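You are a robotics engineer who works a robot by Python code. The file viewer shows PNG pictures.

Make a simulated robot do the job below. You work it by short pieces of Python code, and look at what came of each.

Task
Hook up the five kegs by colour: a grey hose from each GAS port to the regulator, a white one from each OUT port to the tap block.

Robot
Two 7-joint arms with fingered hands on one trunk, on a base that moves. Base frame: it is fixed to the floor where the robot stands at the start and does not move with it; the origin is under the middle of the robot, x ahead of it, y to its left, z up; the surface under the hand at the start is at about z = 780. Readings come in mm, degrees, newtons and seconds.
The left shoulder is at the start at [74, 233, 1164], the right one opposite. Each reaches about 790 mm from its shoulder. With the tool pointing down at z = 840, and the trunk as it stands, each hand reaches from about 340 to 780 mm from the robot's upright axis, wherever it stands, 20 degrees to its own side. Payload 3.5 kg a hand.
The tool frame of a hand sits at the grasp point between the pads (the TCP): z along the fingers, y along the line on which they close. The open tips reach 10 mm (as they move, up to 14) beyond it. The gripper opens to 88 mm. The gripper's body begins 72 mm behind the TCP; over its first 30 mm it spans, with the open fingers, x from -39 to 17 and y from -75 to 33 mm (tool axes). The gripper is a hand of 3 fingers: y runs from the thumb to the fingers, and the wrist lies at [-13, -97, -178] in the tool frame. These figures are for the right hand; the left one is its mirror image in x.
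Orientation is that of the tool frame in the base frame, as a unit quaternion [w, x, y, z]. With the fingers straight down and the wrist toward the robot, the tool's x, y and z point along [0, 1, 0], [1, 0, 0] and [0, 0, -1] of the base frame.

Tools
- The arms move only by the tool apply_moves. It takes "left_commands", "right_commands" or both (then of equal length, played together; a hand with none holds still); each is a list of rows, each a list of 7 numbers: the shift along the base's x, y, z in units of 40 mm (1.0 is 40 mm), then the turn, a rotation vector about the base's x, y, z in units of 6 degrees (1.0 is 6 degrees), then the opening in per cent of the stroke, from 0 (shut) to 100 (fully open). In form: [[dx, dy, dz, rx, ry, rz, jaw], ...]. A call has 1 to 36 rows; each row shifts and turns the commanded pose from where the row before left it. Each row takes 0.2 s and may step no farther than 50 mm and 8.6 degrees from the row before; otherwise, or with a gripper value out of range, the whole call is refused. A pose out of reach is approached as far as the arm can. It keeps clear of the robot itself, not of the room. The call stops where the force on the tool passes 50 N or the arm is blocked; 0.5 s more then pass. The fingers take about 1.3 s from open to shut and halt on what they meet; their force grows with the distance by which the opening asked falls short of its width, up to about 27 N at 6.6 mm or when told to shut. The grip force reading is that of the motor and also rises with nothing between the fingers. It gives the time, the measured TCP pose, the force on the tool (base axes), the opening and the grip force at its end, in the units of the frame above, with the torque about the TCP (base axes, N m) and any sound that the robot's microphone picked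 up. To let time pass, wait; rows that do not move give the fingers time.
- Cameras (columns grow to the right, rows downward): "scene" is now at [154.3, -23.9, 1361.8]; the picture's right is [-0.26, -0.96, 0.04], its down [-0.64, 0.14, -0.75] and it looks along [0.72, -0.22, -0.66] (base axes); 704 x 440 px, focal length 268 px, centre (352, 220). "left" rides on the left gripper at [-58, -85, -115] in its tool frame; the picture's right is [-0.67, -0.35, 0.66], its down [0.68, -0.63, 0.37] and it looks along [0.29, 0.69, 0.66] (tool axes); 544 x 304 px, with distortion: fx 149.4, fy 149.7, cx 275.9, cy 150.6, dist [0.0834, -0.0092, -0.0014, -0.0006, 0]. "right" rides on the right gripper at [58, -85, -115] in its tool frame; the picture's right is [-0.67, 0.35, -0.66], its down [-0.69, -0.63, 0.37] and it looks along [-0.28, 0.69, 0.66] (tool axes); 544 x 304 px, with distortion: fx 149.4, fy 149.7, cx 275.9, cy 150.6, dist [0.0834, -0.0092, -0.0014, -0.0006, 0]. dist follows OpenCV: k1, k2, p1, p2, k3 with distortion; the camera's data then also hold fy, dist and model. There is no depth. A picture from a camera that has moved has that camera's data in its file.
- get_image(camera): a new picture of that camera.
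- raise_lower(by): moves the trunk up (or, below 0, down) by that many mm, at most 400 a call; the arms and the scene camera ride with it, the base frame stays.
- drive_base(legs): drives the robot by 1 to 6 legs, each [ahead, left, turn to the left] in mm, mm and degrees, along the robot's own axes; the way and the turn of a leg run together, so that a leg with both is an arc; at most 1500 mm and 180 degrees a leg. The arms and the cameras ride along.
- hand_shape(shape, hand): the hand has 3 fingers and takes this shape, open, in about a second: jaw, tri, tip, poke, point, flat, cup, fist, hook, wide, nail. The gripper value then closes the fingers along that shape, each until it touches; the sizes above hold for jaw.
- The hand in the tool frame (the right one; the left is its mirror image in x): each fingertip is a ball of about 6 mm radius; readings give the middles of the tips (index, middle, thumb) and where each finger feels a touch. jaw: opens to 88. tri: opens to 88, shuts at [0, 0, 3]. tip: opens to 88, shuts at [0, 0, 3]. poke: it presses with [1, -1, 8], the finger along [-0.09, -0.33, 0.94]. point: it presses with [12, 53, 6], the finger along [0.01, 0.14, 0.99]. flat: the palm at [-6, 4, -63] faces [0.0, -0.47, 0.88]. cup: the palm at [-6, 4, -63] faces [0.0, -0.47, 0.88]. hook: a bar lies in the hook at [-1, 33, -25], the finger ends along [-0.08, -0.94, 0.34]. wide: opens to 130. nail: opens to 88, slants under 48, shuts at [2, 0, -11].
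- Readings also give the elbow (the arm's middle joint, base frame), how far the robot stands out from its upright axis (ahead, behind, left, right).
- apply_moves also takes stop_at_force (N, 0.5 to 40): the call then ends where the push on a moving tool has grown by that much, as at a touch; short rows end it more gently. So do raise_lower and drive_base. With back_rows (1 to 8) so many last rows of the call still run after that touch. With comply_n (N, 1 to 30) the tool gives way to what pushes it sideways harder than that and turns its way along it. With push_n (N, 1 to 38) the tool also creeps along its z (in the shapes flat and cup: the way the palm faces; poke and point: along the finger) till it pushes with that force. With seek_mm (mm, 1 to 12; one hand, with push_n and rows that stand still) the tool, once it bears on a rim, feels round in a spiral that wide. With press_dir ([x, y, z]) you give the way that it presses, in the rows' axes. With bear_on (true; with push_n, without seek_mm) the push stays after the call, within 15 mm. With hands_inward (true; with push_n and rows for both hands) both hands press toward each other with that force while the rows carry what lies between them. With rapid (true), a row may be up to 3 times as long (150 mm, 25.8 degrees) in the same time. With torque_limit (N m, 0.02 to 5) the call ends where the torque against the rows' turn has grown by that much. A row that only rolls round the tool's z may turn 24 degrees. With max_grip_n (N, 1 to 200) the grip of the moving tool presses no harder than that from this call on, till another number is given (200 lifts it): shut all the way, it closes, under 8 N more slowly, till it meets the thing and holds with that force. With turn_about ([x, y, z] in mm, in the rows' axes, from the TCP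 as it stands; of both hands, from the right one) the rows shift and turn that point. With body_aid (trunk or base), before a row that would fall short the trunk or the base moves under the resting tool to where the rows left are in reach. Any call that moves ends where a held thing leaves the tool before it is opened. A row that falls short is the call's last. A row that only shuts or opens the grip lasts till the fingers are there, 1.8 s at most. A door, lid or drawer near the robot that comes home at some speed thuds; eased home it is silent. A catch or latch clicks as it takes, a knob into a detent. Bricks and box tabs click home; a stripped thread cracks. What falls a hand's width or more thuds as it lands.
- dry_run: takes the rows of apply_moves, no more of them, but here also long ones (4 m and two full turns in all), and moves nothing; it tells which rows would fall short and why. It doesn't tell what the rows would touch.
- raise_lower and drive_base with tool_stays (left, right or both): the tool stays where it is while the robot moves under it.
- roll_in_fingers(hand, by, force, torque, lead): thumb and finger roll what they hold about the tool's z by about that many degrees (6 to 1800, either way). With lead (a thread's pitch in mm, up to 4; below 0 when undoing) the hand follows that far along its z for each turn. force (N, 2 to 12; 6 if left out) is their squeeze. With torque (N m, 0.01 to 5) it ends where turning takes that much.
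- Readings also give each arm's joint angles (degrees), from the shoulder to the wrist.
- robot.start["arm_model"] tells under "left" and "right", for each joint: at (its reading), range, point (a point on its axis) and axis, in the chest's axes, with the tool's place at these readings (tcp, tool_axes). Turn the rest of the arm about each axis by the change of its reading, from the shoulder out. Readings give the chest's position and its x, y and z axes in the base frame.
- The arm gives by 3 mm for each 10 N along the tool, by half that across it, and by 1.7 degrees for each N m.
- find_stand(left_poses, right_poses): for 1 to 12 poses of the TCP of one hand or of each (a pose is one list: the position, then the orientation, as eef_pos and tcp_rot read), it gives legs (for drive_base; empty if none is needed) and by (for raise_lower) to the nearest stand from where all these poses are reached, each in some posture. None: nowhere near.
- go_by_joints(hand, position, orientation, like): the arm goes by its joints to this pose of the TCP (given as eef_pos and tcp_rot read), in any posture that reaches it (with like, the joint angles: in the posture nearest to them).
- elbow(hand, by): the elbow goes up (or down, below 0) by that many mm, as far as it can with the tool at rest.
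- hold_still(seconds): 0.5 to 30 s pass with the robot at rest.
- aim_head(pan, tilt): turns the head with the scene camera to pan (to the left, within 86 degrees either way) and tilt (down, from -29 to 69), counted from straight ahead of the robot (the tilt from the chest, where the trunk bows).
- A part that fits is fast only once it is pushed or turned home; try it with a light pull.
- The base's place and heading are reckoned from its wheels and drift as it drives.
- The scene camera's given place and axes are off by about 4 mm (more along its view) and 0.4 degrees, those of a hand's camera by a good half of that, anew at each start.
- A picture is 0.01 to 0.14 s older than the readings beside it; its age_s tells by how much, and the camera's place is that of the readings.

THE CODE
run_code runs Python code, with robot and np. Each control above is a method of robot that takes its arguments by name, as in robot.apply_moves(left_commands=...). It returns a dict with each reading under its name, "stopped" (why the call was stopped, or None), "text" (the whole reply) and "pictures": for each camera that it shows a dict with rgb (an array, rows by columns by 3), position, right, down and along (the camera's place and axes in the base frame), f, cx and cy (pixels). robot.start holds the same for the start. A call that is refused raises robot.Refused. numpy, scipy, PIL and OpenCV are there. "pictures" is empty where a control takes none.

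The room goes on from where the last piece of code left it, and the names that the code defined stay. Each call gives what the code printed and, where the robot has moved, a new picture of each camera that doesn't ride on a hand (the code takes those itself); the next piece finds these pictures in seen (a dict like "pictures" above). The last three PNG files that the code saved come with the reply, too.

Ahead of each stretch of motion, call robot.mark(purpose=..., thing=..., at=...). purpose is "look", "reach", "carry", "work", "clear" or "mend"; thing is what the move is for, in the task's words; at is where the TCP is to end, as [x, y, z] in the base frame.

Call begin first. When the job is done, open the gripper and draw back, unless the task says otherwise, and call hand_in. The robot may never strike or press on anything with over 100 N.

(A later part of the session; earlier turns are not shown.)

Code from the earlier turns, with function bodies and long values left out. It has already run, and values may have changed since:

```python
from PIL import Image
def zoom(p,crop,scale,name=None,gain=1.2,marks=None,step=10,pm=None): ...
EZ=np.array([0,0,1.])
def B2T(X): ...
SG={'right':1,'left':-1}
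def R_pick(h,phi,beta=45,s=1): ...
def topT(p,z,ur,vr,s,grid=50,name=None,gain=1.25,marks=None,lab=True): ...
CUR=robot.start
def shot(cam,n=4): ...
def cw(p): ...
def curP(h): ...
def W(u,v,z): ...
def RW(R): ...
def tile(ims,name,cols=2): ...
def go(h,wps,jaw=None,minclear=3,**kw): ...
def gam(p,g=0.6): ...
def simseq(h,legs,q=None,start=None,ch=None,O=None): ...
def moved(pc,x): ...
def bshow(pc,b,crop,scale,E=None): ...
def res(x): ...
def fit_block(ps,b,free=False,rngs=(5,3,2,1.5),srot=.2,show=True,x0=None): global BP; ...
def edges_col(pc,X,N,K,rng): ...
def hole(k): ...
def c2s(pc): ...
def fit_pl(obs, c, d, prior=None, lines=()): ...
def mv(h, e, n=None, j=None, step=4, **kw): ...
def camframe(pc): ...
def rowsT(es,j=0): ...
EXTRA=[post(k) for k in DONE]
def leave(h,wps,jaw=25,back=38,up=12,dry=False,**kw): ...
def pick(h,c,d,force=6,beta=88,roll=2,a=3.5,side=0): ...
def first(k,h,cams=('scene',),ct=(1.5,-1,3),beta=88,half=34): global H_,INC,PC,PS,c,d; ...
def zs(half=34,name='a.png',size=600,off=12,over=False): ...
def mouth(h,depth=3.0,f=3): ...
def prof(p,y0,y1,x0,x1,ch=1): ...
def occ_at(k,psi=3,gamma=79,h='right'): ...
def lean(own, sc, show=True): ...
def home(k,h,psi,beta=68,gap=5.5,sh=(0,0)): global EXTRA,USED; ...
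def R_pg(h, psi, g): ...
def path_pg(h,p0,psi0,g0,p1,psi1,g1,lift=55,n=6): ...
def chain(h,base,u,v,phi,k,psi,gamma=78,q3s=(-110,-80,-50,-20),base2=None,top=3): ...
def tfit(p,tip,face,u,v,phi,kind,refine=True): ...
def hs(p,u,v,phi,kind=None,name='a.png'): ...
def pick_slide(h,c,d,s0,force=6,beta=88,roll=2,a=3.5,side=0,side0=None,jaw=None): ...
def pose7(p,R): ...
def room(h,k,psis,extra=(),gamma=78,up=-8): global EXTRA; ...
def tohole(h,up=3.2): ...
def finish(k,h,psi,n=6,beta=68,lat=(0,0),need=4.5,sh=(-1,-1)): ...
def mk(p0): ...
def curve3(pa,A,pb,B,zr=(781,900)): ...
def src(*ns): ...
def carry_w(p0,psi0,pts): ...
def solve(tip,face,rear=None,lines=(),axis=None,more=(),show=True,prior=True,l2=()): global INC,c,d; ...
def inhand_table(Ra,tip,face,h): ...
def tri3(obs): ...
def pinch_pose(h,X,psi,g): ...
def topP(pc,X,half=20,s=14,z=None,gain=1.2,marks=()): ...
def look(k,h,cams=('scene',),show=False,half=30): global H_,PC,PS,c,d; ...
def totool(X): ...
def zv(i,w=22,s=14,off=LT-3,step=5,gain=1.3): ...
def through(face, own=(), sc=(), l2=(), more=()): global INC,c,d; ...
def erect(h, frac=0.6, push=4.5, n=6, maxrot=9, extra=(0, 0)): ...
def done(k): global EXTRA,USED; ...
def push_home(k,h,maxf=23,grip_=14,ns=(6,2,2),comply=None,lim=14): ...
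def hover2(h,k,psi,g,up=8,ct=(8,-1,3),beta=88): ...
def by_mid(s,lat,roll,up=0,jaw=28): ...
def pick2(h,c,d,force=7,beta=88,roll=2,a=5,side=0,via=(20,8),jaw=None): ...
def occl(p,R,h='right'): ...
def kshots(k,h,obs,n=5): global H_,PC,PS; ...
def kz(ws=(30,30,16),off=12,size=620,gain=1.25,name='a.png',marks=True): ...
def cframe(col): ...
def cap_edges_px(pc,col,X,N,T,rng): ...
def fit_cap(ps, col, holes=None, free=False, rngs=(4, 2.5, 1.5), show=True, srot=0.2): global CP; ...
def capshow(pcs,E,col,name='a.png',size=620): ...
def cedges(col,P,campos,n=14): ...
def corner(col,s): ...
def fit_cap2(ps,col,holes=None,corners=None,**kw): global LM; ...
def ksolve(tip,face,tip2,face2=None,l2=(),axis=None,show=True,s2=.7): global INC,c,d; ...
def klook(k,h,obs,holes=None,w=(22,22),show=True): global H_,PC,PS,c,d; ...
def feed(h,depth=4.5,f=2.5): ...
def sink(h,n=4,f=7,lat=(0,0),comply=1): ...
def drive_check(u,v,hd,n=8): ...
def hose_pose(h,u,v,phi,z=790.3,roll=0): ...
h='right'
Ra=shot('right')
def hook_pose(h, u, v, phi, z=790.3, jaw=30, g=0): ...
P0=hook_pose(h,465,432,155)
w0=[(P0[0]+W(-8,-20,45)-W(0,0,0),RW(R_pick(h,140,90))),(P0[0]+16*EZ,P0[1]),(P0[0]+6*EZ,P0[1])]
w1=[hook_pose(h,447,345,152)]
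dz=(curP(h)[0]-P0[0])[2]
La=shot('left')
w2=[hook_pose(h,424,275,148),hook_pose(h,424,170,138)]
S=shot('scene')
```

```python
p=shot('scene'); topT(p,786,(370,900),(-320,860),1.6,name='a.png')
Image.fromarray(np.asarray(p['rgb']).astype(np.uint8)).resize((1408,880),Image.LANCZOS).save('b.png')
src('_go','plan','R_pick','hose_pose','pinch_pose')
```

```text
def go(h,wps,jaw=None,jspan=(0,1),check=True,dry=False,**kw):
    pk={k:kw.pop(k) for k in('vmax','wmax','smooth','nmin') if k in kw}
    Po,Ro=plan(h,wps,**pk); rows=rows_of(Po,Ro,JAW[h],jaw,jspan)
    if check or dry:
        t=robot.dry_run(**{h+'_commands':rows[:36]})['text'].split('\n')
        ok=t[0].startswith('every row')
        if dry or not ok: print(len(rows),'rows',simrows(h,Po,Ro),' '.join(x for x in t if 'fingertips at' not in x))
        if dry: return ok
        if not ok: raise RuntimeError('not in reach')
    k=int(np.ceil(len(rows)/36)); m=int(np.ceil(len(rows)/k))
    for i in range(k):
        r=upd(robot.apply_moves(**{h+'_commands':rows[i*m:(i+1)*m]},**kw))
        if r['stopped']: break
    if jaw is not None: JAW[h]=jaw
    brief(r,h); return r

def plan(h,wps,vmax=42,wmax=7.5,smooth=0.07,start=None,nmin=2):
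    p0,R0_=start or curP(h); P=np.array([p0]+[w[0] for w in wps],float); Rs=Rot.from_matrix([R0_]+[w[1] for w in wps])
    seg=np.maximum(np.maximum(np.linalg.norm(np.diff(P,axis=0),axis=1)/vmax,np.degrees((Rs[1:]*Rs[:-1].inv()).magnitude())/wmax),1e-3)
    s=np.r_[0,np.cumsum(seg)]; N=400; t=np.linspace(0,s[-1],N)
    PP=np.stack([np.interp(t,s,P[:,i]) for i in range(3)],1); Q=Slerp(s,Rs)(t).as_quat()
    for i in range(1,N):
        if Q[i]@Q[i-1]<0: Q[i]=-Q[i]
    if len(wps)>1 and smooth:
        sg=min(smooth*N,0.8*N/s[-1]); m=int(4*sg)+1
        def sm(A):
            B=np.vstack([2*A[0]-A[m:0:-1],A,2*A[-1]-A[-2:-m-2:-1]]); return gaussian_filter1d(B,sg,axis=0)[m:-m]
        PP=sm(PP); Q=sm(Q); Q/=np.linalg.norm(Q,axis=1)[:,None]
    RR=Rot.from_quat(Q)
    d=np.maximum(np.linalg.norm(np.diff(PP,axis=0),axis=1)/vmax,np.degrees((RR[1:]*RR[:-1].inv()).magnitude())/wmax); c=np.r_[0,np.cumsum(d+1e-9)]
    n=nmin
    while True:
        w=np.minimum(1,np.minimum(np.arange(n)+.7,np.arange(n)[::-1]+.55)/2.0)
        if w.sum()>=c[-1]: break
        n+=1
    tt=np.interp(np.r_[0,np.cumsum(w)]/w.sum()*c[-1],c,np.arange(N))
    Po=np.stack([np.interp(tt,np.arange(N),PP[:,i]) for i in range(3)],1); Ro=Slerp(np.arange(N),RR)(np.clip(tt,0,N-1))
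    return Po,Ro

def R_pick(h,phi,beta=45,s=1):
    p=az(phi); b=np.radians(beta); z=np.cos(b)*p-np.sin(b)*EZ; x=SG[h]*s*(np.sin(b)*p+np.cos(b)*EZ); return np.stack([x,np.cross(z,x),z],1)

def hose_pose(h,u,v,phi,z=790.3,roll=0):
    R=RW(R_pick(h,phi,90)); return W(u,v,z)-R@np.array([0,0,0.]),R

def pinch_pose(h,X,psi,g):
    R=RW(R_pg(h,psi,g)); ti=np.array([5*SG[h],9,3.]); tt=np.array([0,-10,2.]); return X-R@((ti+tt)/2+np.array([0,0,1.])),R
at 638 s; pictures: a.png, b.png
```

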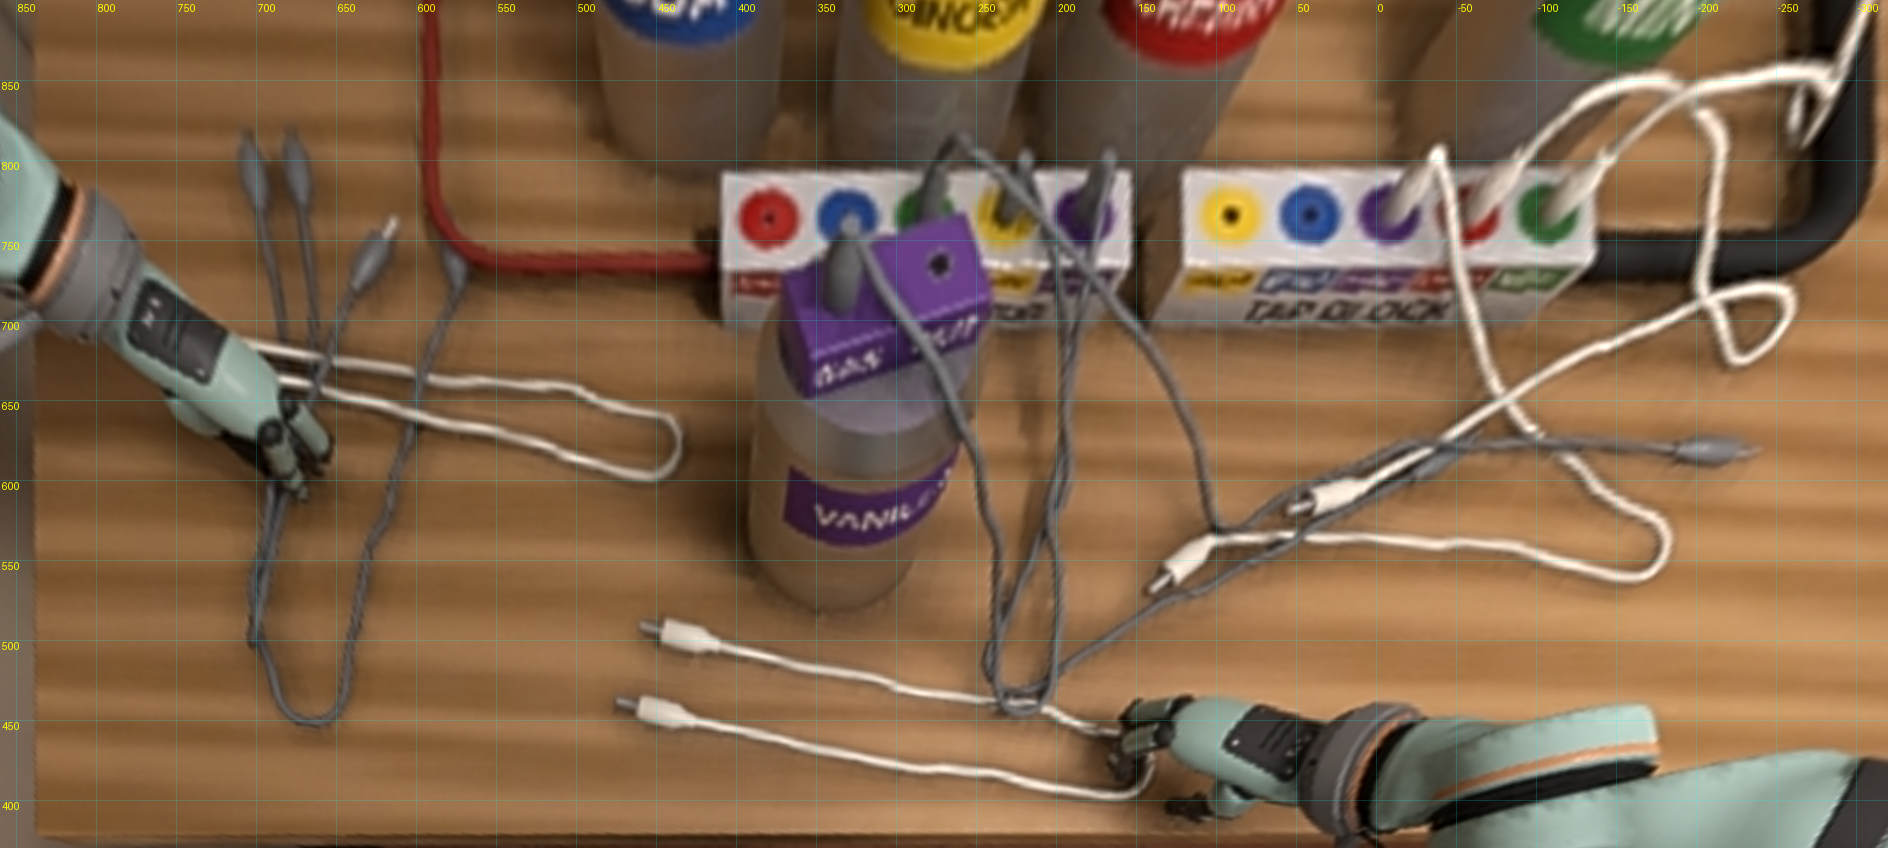

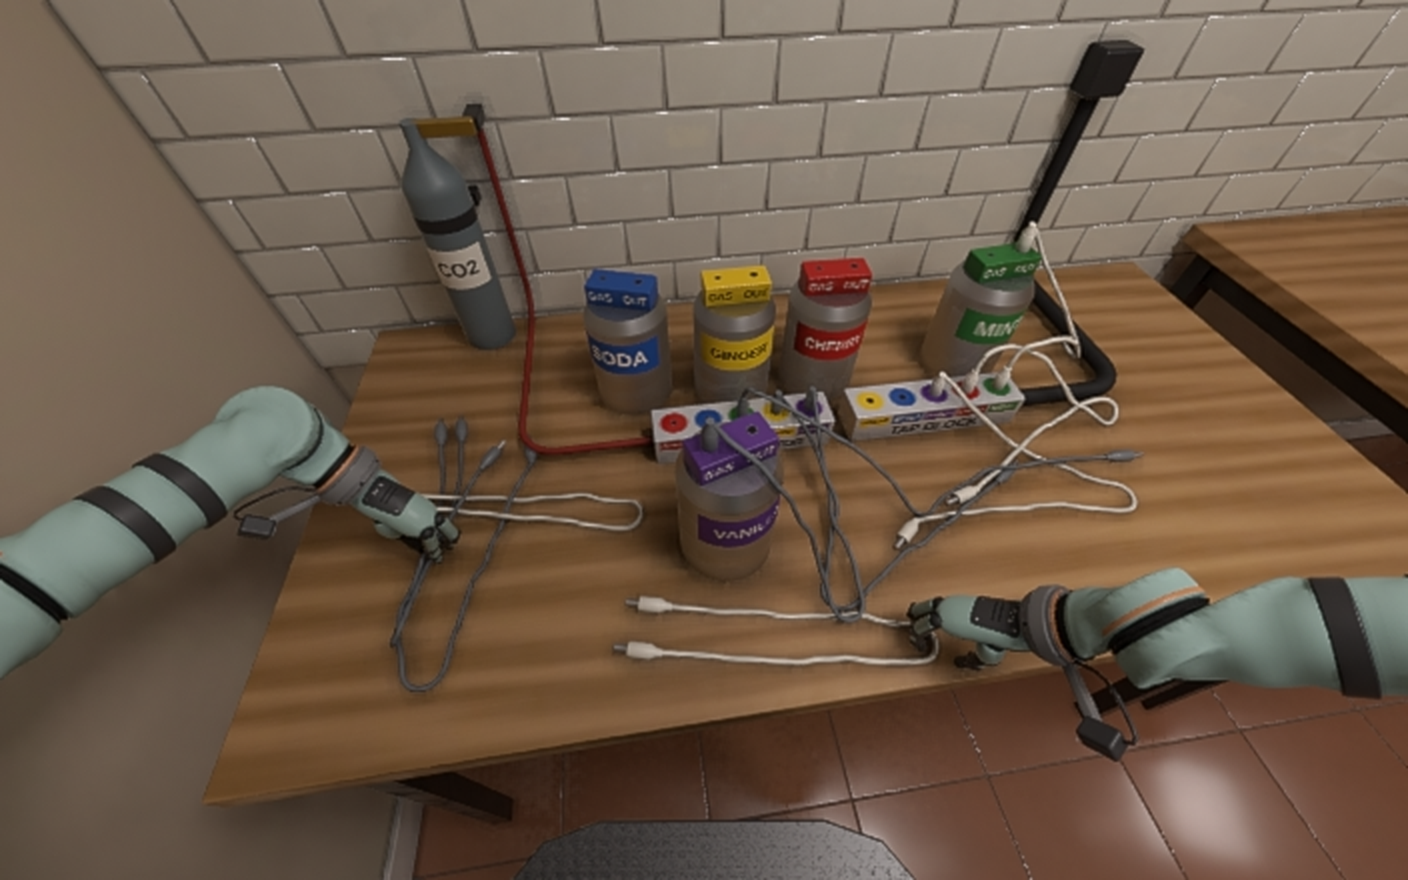

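```python
h='right'
wp=[hook_pose(h,470,20,124),hook_pose(h,485,-60,118),hook_pose(h,490,-200,108,g=-10)]
print(go(h,wp,vmax=18,minclear=-99,dry=True))
print(CUR['right_force'],CUR['right_touch'])
```

```text
23 rows {'qend': array([  73.,   72., -144.,   42.,   20.,   70.,   58.]), 'err': 0.0, 'marg': 2, 'clear': (21, 'table', 0)} every row is in reach
True
[0.4, 0.8, 1.9] [[8.5, 21.0, 10.4], None, None]
at 638 s; pictures: scene
```

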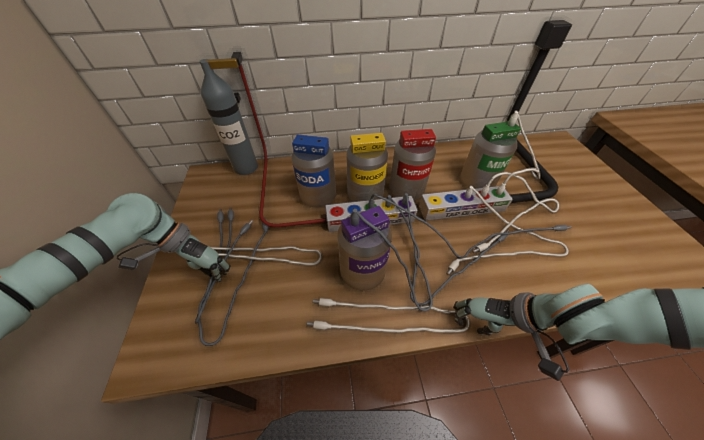

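```python
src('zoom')
ps=shot('scene',8); pr=shot('right',8)
a=topT(ps,786,(400,600),(100,340),4,grid=20); b=Image.fromarray(np.asarray(pr['rgb']).astype(np.uint8)).resize((1632,912),Image.LANCZOS)
a.save('a.png'); b.save('b.png')
```

```text
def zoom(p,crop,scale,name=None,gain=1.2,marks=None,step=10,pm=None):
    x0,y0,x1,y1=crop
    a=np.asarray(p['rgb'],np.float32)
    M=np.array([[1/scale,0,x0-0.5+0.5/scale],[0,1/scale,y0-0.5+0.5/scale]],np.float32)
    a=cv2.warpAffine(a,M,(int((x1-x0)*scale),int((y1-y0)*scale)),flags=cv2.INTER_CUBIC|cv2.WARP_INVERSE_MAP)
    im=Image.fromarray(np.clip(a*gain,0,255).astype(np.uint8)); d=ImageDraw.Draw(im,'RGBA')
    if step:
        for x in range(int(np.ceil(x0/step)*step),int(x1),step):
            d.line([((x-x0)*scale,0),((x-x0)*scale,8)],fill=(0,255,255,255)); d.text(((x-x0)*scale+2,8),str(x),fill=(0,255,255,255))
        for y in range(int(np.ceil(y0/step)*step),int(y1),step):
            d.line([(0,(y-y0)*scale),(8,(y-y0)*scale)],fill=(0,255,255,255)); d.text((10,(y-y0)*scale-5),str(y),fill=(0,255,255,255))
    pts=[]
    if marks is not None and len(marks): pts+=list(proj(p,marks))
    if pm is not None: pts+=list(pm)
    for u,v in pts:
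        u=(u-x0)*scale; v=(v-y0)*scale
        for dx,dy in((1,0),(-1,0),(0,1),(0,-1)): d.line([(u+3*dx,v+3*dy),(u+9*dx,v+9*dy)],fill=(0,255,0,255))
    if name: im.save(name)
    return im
at 638 s; pictures: a.png, b.png
```

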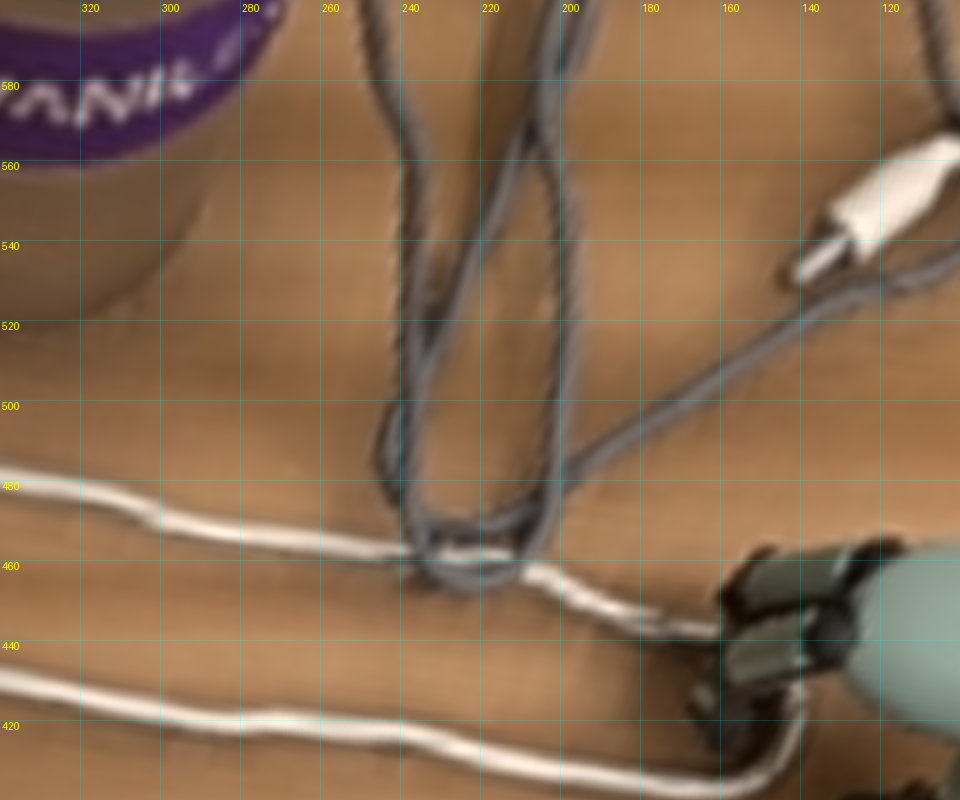

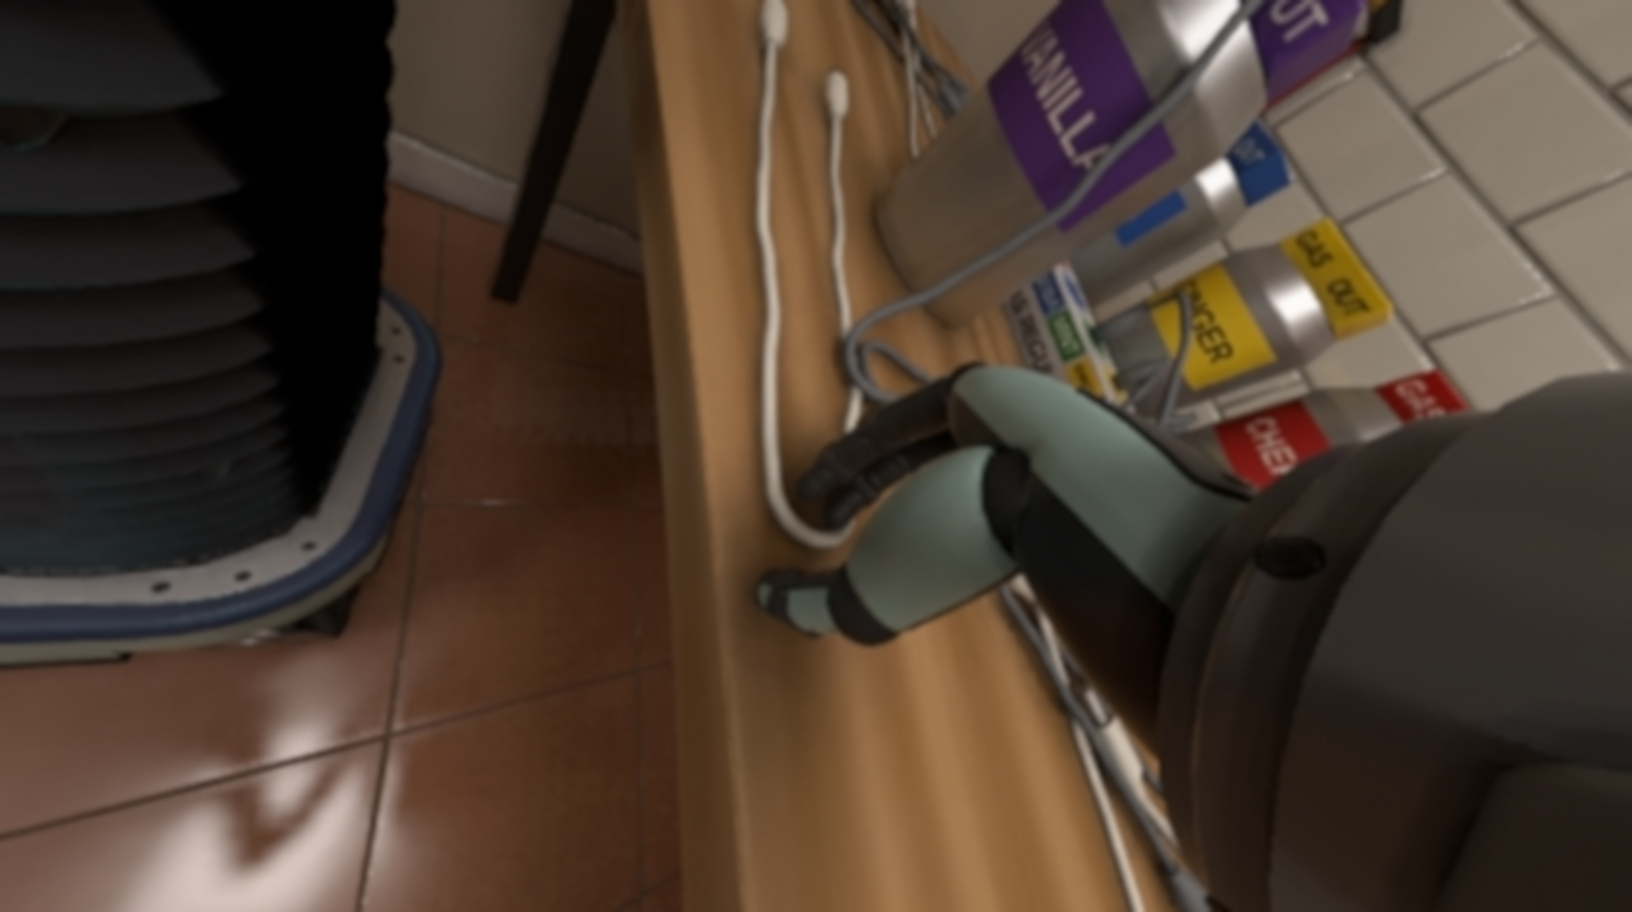

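```python
h='right'
wp=[hook_pose(h,432,60,128),hook_pose(h,465,-50,119),hook_pose(h,492,-200,108,g=-10)]
robot.mark(purpose='carry',thing='white hose (drawn out of the heap to the tap block)',at=[float(x) for x in wp[-1][0]])
go(h,wp,vmax=18,minclear=-99,push_n=2,press_dir=[0,0,-1])
p=shot('scene'); topT(p,786,(370,900),(-320,860),1.6,name='a.png')
```

```text
t 643.6 stop=None | T [ 474.4 -206.1  791.7] F [-0.3  1.1  2.6] w 27.1 gf 0.0 q [  74   73 -146   43   20   69   58] || right_touch: [-, [-12.8, 16.4, 8.6], -] ; right joints allow a turn about the tool's z of: [40.0, -10.0]
at 644 s; pictures: scene, a.png
```

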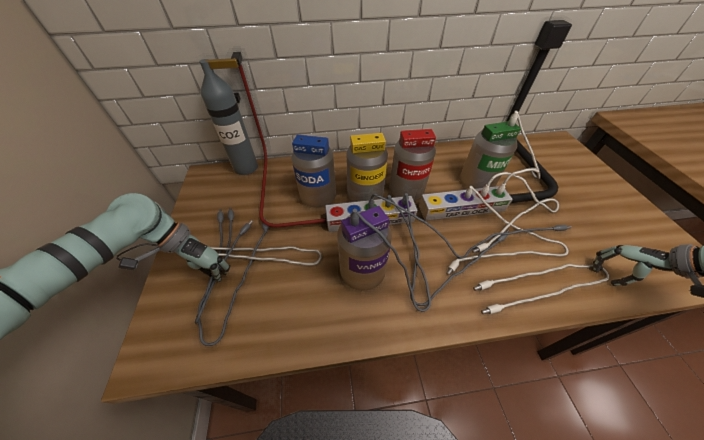

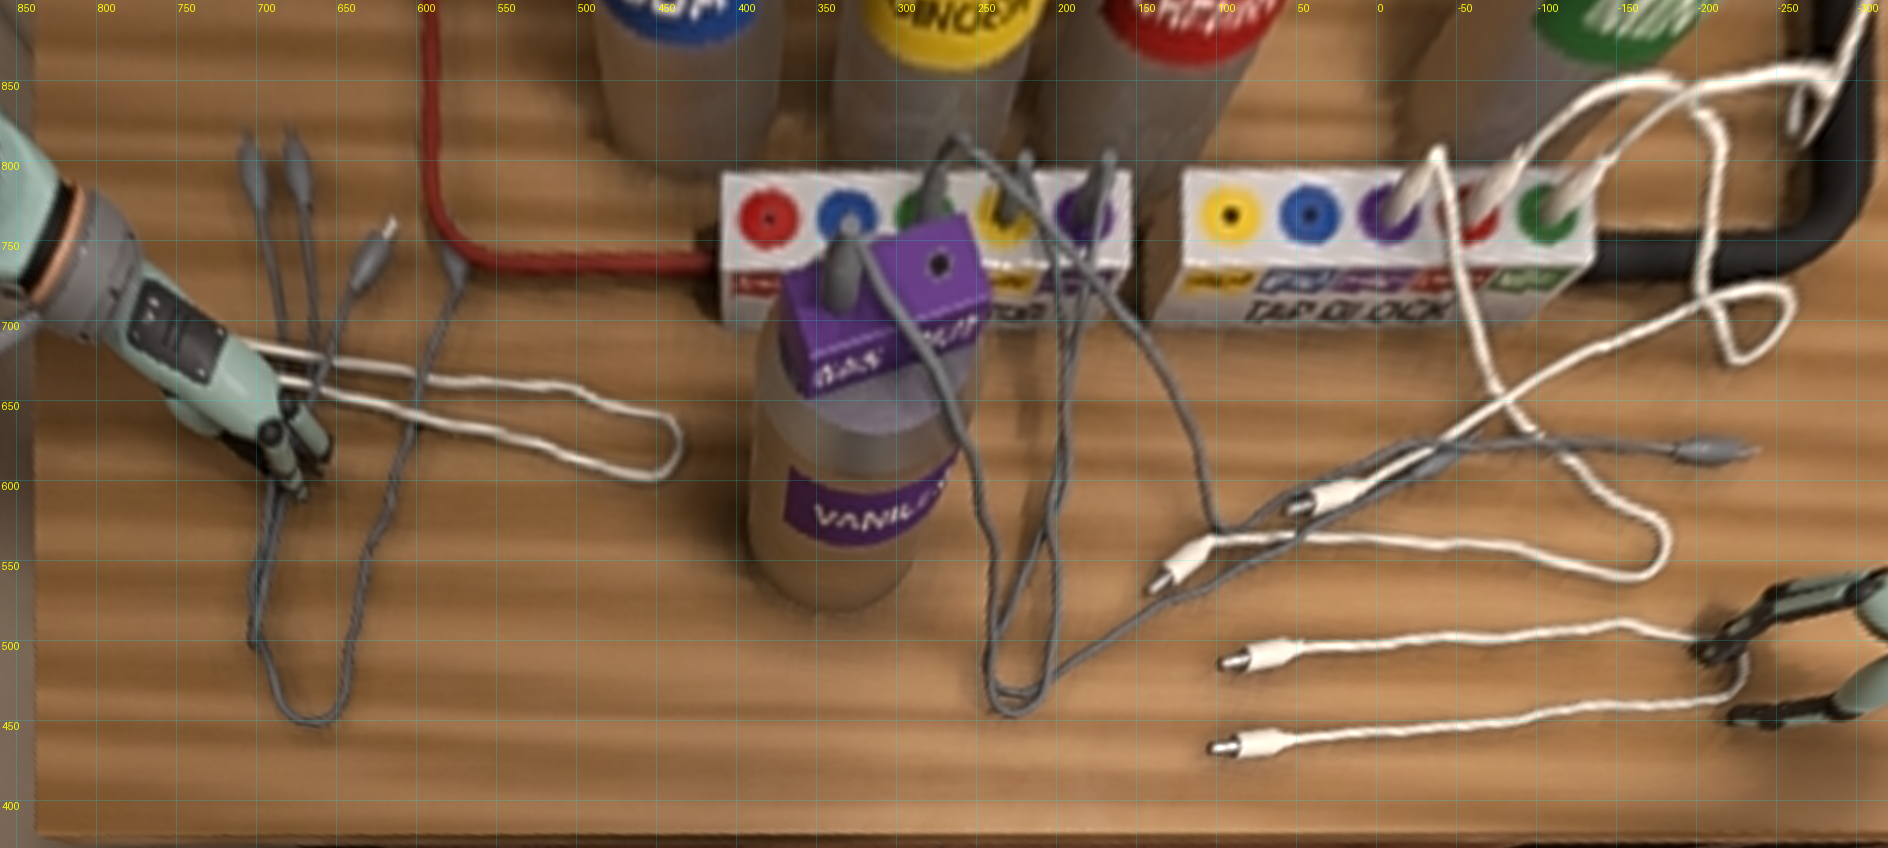

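```python
pl=shot('left',8); Image.fromarray(np.asarray(pl['rgb']).astype(np.uint8)).resize((1632,912),Image.LANCZOS).save('a.png')
topT(p,786,(400,850),(380,860),3,name='b.png')
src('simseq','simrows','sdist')
```

```text
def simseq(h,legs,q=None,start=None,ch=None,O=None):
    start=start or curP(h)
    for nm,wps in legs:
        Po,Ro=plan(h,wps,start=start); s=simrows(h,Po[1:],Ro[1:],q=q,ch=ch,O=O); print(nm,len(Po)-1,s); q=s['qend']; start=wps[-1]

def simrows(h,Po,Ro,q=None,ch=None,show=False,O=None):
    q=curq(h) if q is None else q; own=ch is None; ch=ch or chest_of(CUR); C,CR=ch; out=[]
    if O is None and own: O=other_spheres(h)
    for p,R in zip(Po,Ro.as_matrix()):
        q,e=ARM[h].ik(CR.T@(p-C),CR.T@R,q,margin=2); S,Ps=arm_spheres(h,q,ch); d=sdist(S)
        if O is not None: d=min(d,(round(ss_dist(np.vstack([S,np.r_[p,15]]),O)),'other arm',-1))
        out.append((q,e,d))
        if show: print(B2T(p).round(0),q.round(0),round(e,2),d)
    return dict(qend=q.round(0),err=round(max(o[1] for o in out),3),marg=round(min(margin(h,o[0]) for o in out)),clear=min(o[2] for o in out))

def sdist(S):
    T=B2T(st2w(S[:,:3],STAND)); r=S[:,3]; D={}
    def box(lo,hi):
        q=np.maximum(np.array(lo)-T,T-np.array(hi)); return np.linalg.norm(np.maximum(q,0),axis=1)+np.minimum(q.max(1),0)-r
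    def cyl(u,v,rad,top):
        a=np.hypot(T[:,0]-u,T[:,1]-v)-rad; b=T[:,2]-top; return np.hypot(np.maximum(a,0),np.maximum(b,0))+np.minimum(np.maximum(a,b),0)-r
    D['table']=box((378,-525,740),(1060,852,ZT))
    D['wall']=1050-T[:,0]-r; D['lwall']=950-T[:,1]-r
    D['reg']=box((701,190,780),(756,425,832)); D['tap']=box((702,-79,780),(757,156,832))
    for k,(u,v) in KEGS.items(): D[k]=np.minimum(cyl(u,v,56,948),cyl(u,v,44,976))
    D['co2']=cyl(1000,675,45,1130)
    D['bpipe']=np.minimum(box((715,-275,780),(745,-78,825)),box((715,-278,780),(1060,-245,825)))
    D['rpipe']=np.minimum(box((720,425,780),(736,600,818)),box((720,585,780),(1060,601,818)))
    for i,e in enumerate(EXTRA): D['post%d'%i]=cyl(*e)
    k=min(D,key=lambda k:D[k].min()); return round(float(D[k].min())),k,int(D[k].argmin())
at 644 s; pictures: a.png, b.png
```

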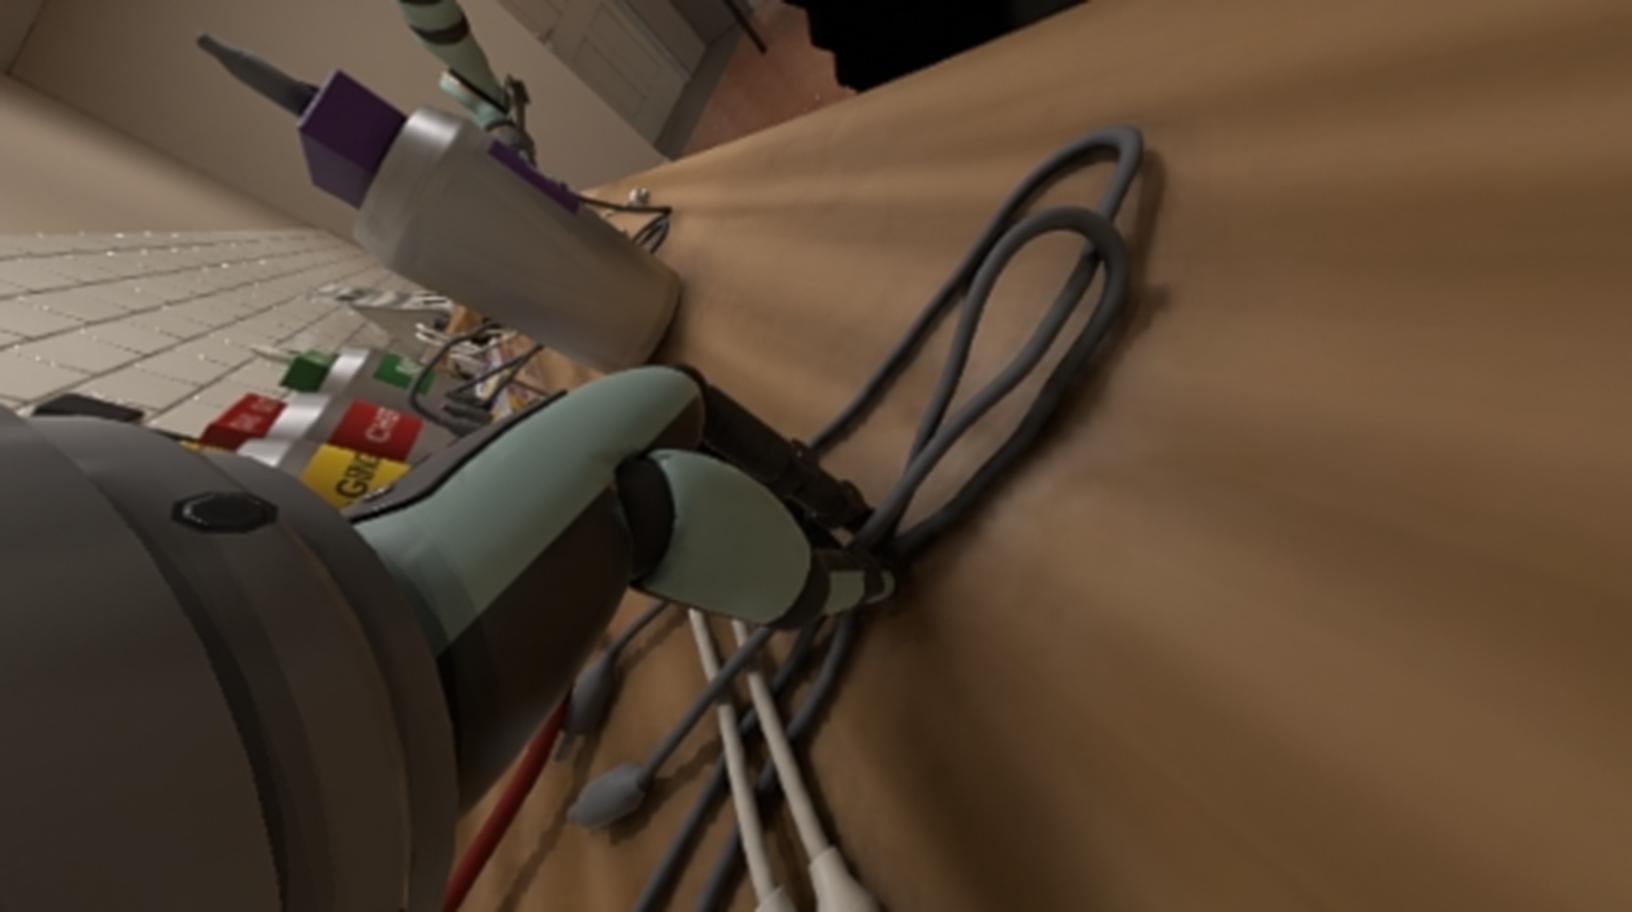

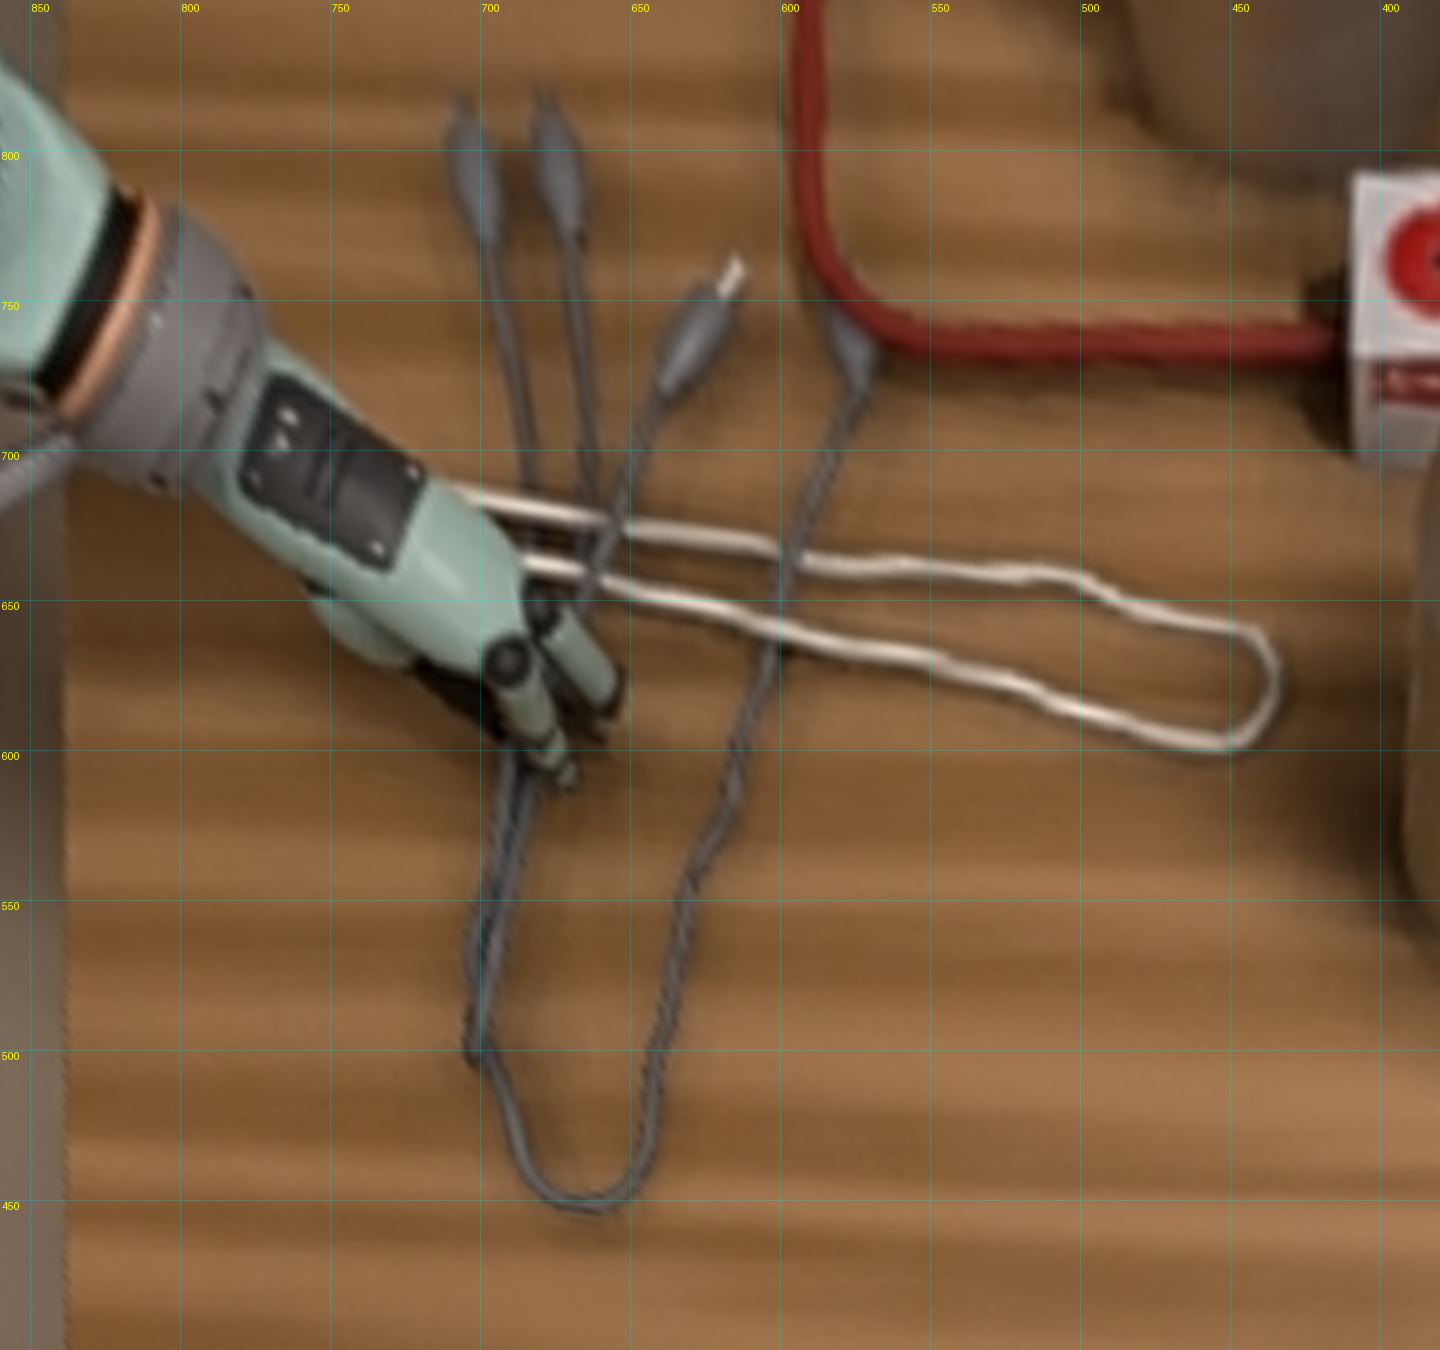

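```python
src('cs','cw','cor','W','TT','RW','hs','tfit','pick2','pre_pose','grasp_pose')
topT(cw(p),786,(400,850),(380,860),3,name='b.png')
```

```text
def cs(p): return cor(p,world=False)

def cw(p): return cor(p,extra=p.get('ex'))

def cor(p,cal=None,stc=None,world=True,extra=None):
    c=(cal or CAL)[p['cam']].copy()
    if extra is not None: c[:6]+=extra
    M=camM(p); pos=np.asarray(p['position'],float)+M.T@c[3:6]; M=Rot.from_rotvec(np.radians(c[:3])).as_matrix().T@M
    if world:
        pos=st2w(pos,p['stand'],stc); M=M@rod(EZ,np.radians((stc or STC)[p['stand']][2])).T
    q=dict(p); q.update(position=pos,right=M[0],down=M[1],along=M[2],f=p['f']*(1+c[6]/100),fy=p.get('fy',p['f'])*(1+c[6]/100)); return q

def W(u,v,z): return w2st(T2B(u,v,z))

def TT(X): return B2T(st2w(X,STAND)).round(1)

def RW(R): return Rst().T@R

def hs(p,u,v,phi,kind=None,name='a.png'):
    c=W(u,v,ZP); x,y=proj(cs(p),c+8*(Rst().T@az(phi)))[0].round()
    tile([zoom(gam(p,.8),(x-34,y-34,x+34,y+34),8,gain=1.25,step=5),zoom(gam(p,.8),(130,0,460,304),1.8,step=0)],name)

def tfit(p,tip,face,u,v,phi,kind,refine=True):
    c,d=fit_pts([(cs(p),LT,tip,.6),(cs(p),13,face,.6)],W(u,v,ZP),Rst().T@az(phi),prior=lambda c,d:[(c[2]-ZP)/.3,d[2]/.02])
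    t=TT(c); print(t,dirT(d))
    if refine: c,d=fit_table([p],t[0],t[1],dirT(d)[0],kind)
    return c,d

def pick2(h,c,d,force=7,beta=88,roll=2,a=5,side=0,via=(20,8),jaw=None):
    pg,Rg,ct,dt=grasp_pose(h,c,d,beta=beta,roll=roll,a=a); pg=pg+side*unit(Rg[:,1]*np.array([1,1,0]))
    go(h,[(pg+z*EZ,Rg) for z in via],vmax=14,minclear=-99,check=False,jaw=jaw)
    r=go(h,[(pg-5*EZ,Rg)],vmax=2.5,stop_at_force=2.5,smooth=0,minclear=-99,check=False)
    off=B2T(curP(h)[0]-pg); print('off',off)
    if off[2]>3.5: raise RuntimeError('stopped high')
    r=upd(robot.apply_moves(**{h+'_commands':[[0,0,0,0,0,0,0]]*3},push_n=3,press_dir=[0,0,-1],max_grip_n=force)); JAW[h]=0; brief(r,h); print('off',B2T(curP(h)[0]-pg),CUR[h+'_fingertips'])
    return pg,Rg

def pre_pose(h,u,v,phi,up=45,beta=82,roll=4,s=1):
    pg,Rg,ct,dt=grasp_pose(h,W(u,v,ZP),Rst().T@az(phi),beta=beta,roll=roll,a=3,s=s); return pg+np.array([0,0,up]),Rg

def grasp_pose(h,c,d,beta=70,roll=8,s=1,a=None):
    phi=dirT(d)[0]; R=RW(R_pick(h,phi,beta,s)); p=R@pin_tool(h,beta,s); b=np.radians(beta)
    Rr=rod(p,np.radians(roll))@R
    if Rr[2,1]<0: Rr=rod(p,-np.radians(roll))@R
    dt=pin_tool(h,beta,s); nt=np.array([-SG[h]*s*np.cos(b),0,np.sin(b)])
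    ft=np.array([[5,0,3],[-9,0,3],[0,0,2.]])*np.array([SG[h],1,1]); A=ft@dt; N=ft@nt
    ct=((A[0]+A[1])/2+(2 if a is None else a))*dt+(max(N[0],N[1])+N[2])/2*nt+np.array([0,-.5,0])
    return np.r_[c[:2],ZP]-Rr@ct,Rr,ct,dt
at 644 s; pictures: b.png
```

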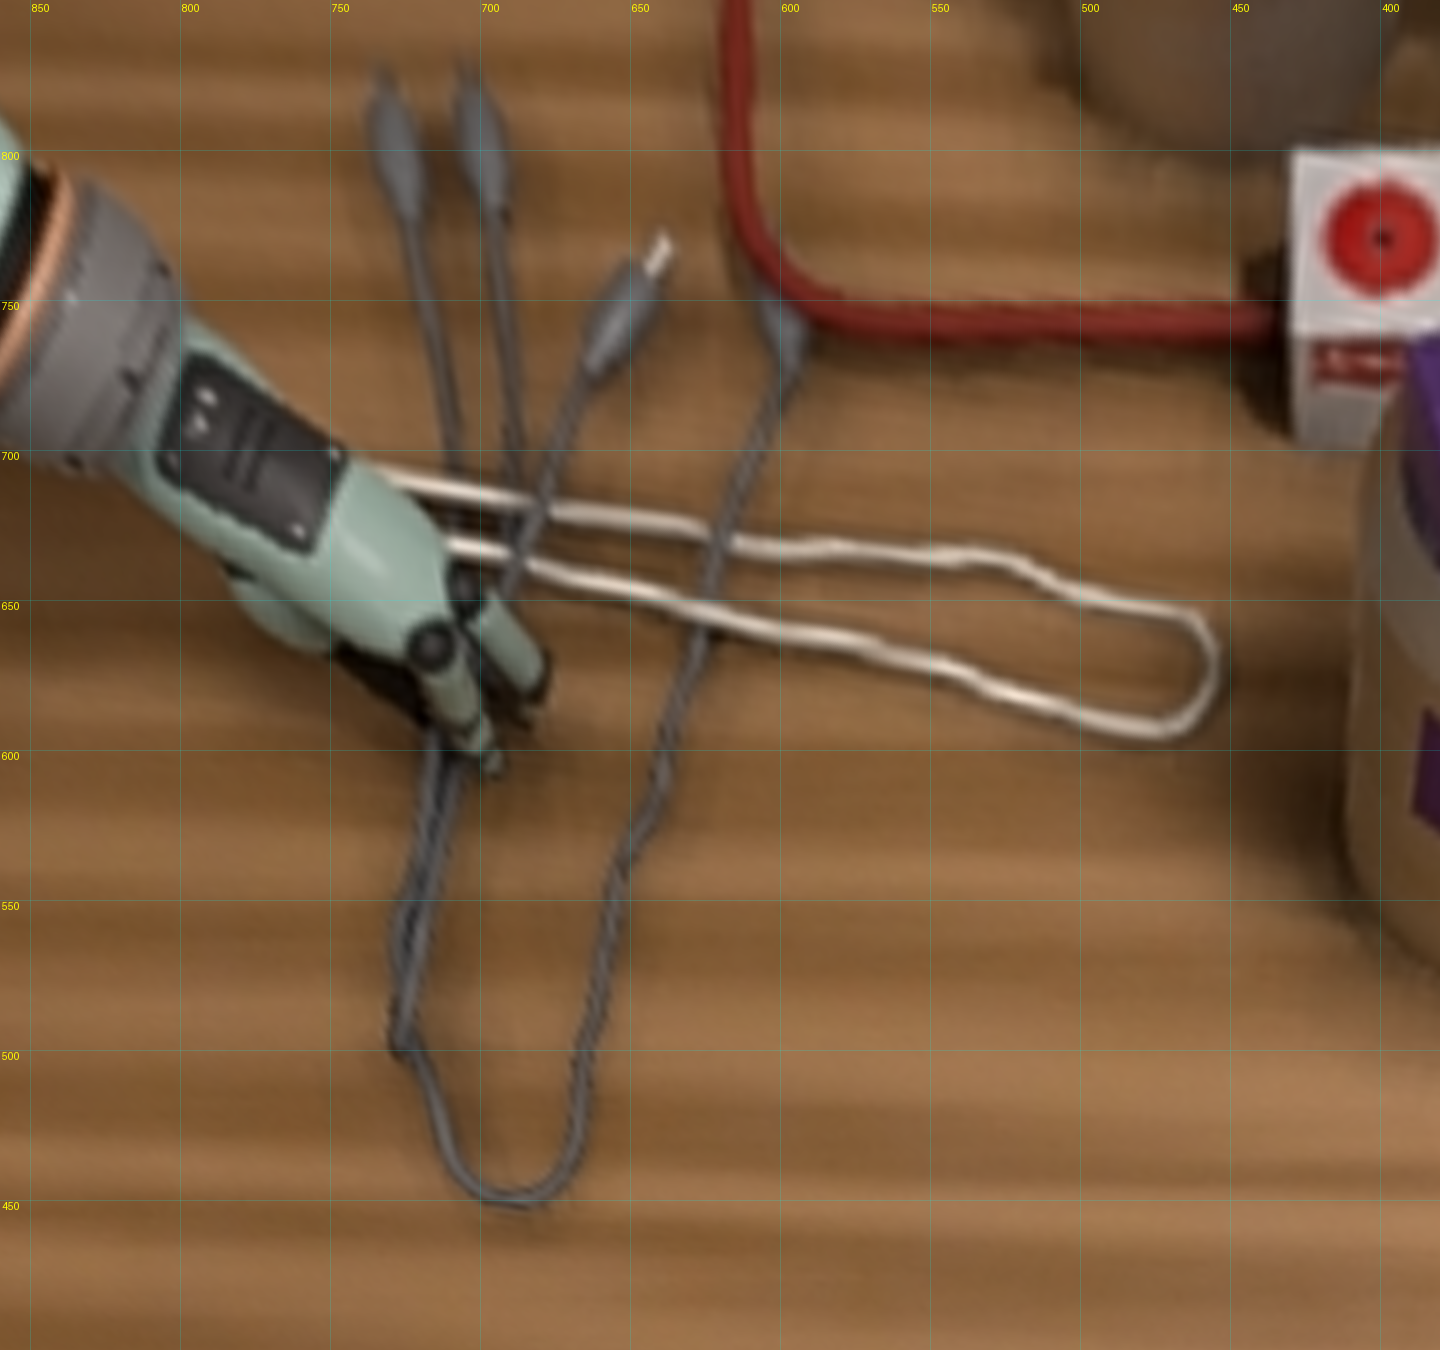

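```python
h='right'; print(EXTRA)
p0,R0_=curP(h)
for phi,g in ((90,15),(90,25),(105,20),(75,15),(120,25),(60,10)):
    print('---',phi,g)
    hp=hook_pose(h,630,480,phi,g=g)
    legs=[('to',[(p0+60*EZ,R0_),(W(420,60,900),RW(R_pick(h,115,90))),(W(400,350,900),RW(R_pick(h,phi+10,90+g/2))),(W(470,490,860),hp[1]),(hp[0]+25*EZ,hp[1])]),('dn',[hp]),
          ('drag',[hook_pose(h,540,470,phi+8,g=g),hook_pose(h,455,420,phi+20,g=g/2),hook_pose(h,428,330,130),hook_pose(h,424,185,135)])]
    simseq(h,legs)
```

```text
[(np.float64(733.452112532138), np.float64(216.53088850529724), 8, np.float64(866.5167227490889)), (np.float64(569.0478646162676), np.float64(378.33783076604834), 8, np.float64(1011.1065920415986)), (np.float64(734.4532320772433), np.float64(-8.340405998822163), 8, np.float64(866.5137706845813)), (np.float64(734.2384620650297), np.float64(37.849782408568124), 8, np.float64(866.5152150332883)), (np.float64(734.6717768739848), np.float64(-54.52479283477056), 8, np.float64(866.511754007906)), (np.float64(732.989437219167), np.float64(308.7537089443853), 8, np.float64(866.5002622320027)), (np.float64(733.220384023225), np.float64(262.634089662457), 8, np.float64(866.5025692906415)), (np.float64(841.7627228365511), np.float64(-81.05176828203763), 8, np.float64(1011.1105810439312))]
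--- 90 15
to 24 {'qend': array([ 116.,   -7., -126.,   69.,   95.,  -63.,  117.]), 'err': 0.297, 'marg': 2, 'clear': (37, 'table', 2)}
dn 2 {'qend': array([ 112.,   -9., -128.,   66.,   94.,  -62.,  117.]), 'err': 0.0, 'marg': 14, 'clear': (20, 'table', 0)}
drag 13 {'qend': array([  99.,   72., -145.,  130.,  -25.,  -26.,  120.]), 'err': 0.0, 'marg': 2, 'clear': (20, 'table', 0)}
--- 90 25
to 24 {'qend': array([ 119.,  -17., -134.,   60.,  111.,  -66.,  108.]), 'err': 0.382, 'marg': 2, 'clear': (37, 'table', 2)}
dn 2 {'qend': array([ 114.,  -19., -137.,   55.,  110.,  -66.,  108.]), 'err': 0.0, 'marg': 4, 'clear': (17, 'table', 0)}
drag 13 {'qend': array([  99.,   72., -145.,  130.,  -25.,  -26.,  120.]), 'err': 0.0, 'marg': 2, 'clear': (17, 'table', 0)}
--- 105 20
to 24 {'qend': array([ 129.,  -17., -144.,   75.,   96.,  -38.,  110.]), 'err': 0.322, 'marg': 2, 'clear': (37, 'table', 2)}
dn 2 {'qend': array([ 124.,  -18., -145.,   71.,   93.,  -39.,  112.]), 'err': 0.0, 'marg': 2, 'clear': (19, 'table', 0)}
drag 12 {'qend': array([  99.,   71., -145.,  130.,  -25.,  -27.,  120.]), 'err': 0.0, 'marg': 2, 'clear': (19, 'table', 0)}
--- 75 15
to 24 {'qend': array([ 104.,   -7., -111.,   58.,   97.,  -88.,  125.]), 'err': 0.361, 'marg': 2, 'clear': (37, 'table', 2)}
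dn 2 {'qend': array([ 100.,  -10., -113.,   53.,   95.,  -86.,  123.]), 'err': 0.0, 'marg': 13, 'clear': (20, 'table', 0)}
drag 14 {'qend': array([  99.,   71., -145.,  130.,  -25.,  -27.,  120.]), 'err': 0.0, 'marg': 2, 'clear': (20, 'table', 0)}
--- 120 25
to 24 {'qend': array([ 130.,  -16., -145.,   80.,   74.,  -34.,  115.]), 'err': 0.32, 'marg': 2, 'clear': (34, 'purple', 7)}
dn 2 {'qend': array([ 124.,  -16., -145.,   77.,   72.,  -37.,  115.]), 'err': 0.0, 'marg': 2, 'clear': (18, 'table', 0)}
drag 12 {'qend': array([  99.,   72., -145.,  130.,  -25.,  -26.,  120.]), 'err': 0.0, 'marg': 2, 'clear': (17, 'table', 0)}
--- 60 10
to 24 {'qend': array([ 119.,  -21., -142.,   49.,  136.,  -69.,  124.]), 'err': 0.293, 'marg': 2, 'clear': (37, 'table', 2)}
dn 2 {'qend': array([ 111.,  -21., -139.,   44.,  129.,  -72.,  126.]), 'err': 0.0, 'marg': 2, 'clear': (20, 'table', 0)}
drag 16 {'qend': array([  99.,   71., -145.,  130.,  -25.,  -27.,  120.]), 'err': 0.031, 'marg': 2, 'clear': (20, 'table', 0)}
at 644 s; pictures: none, as the robot has not moved
```

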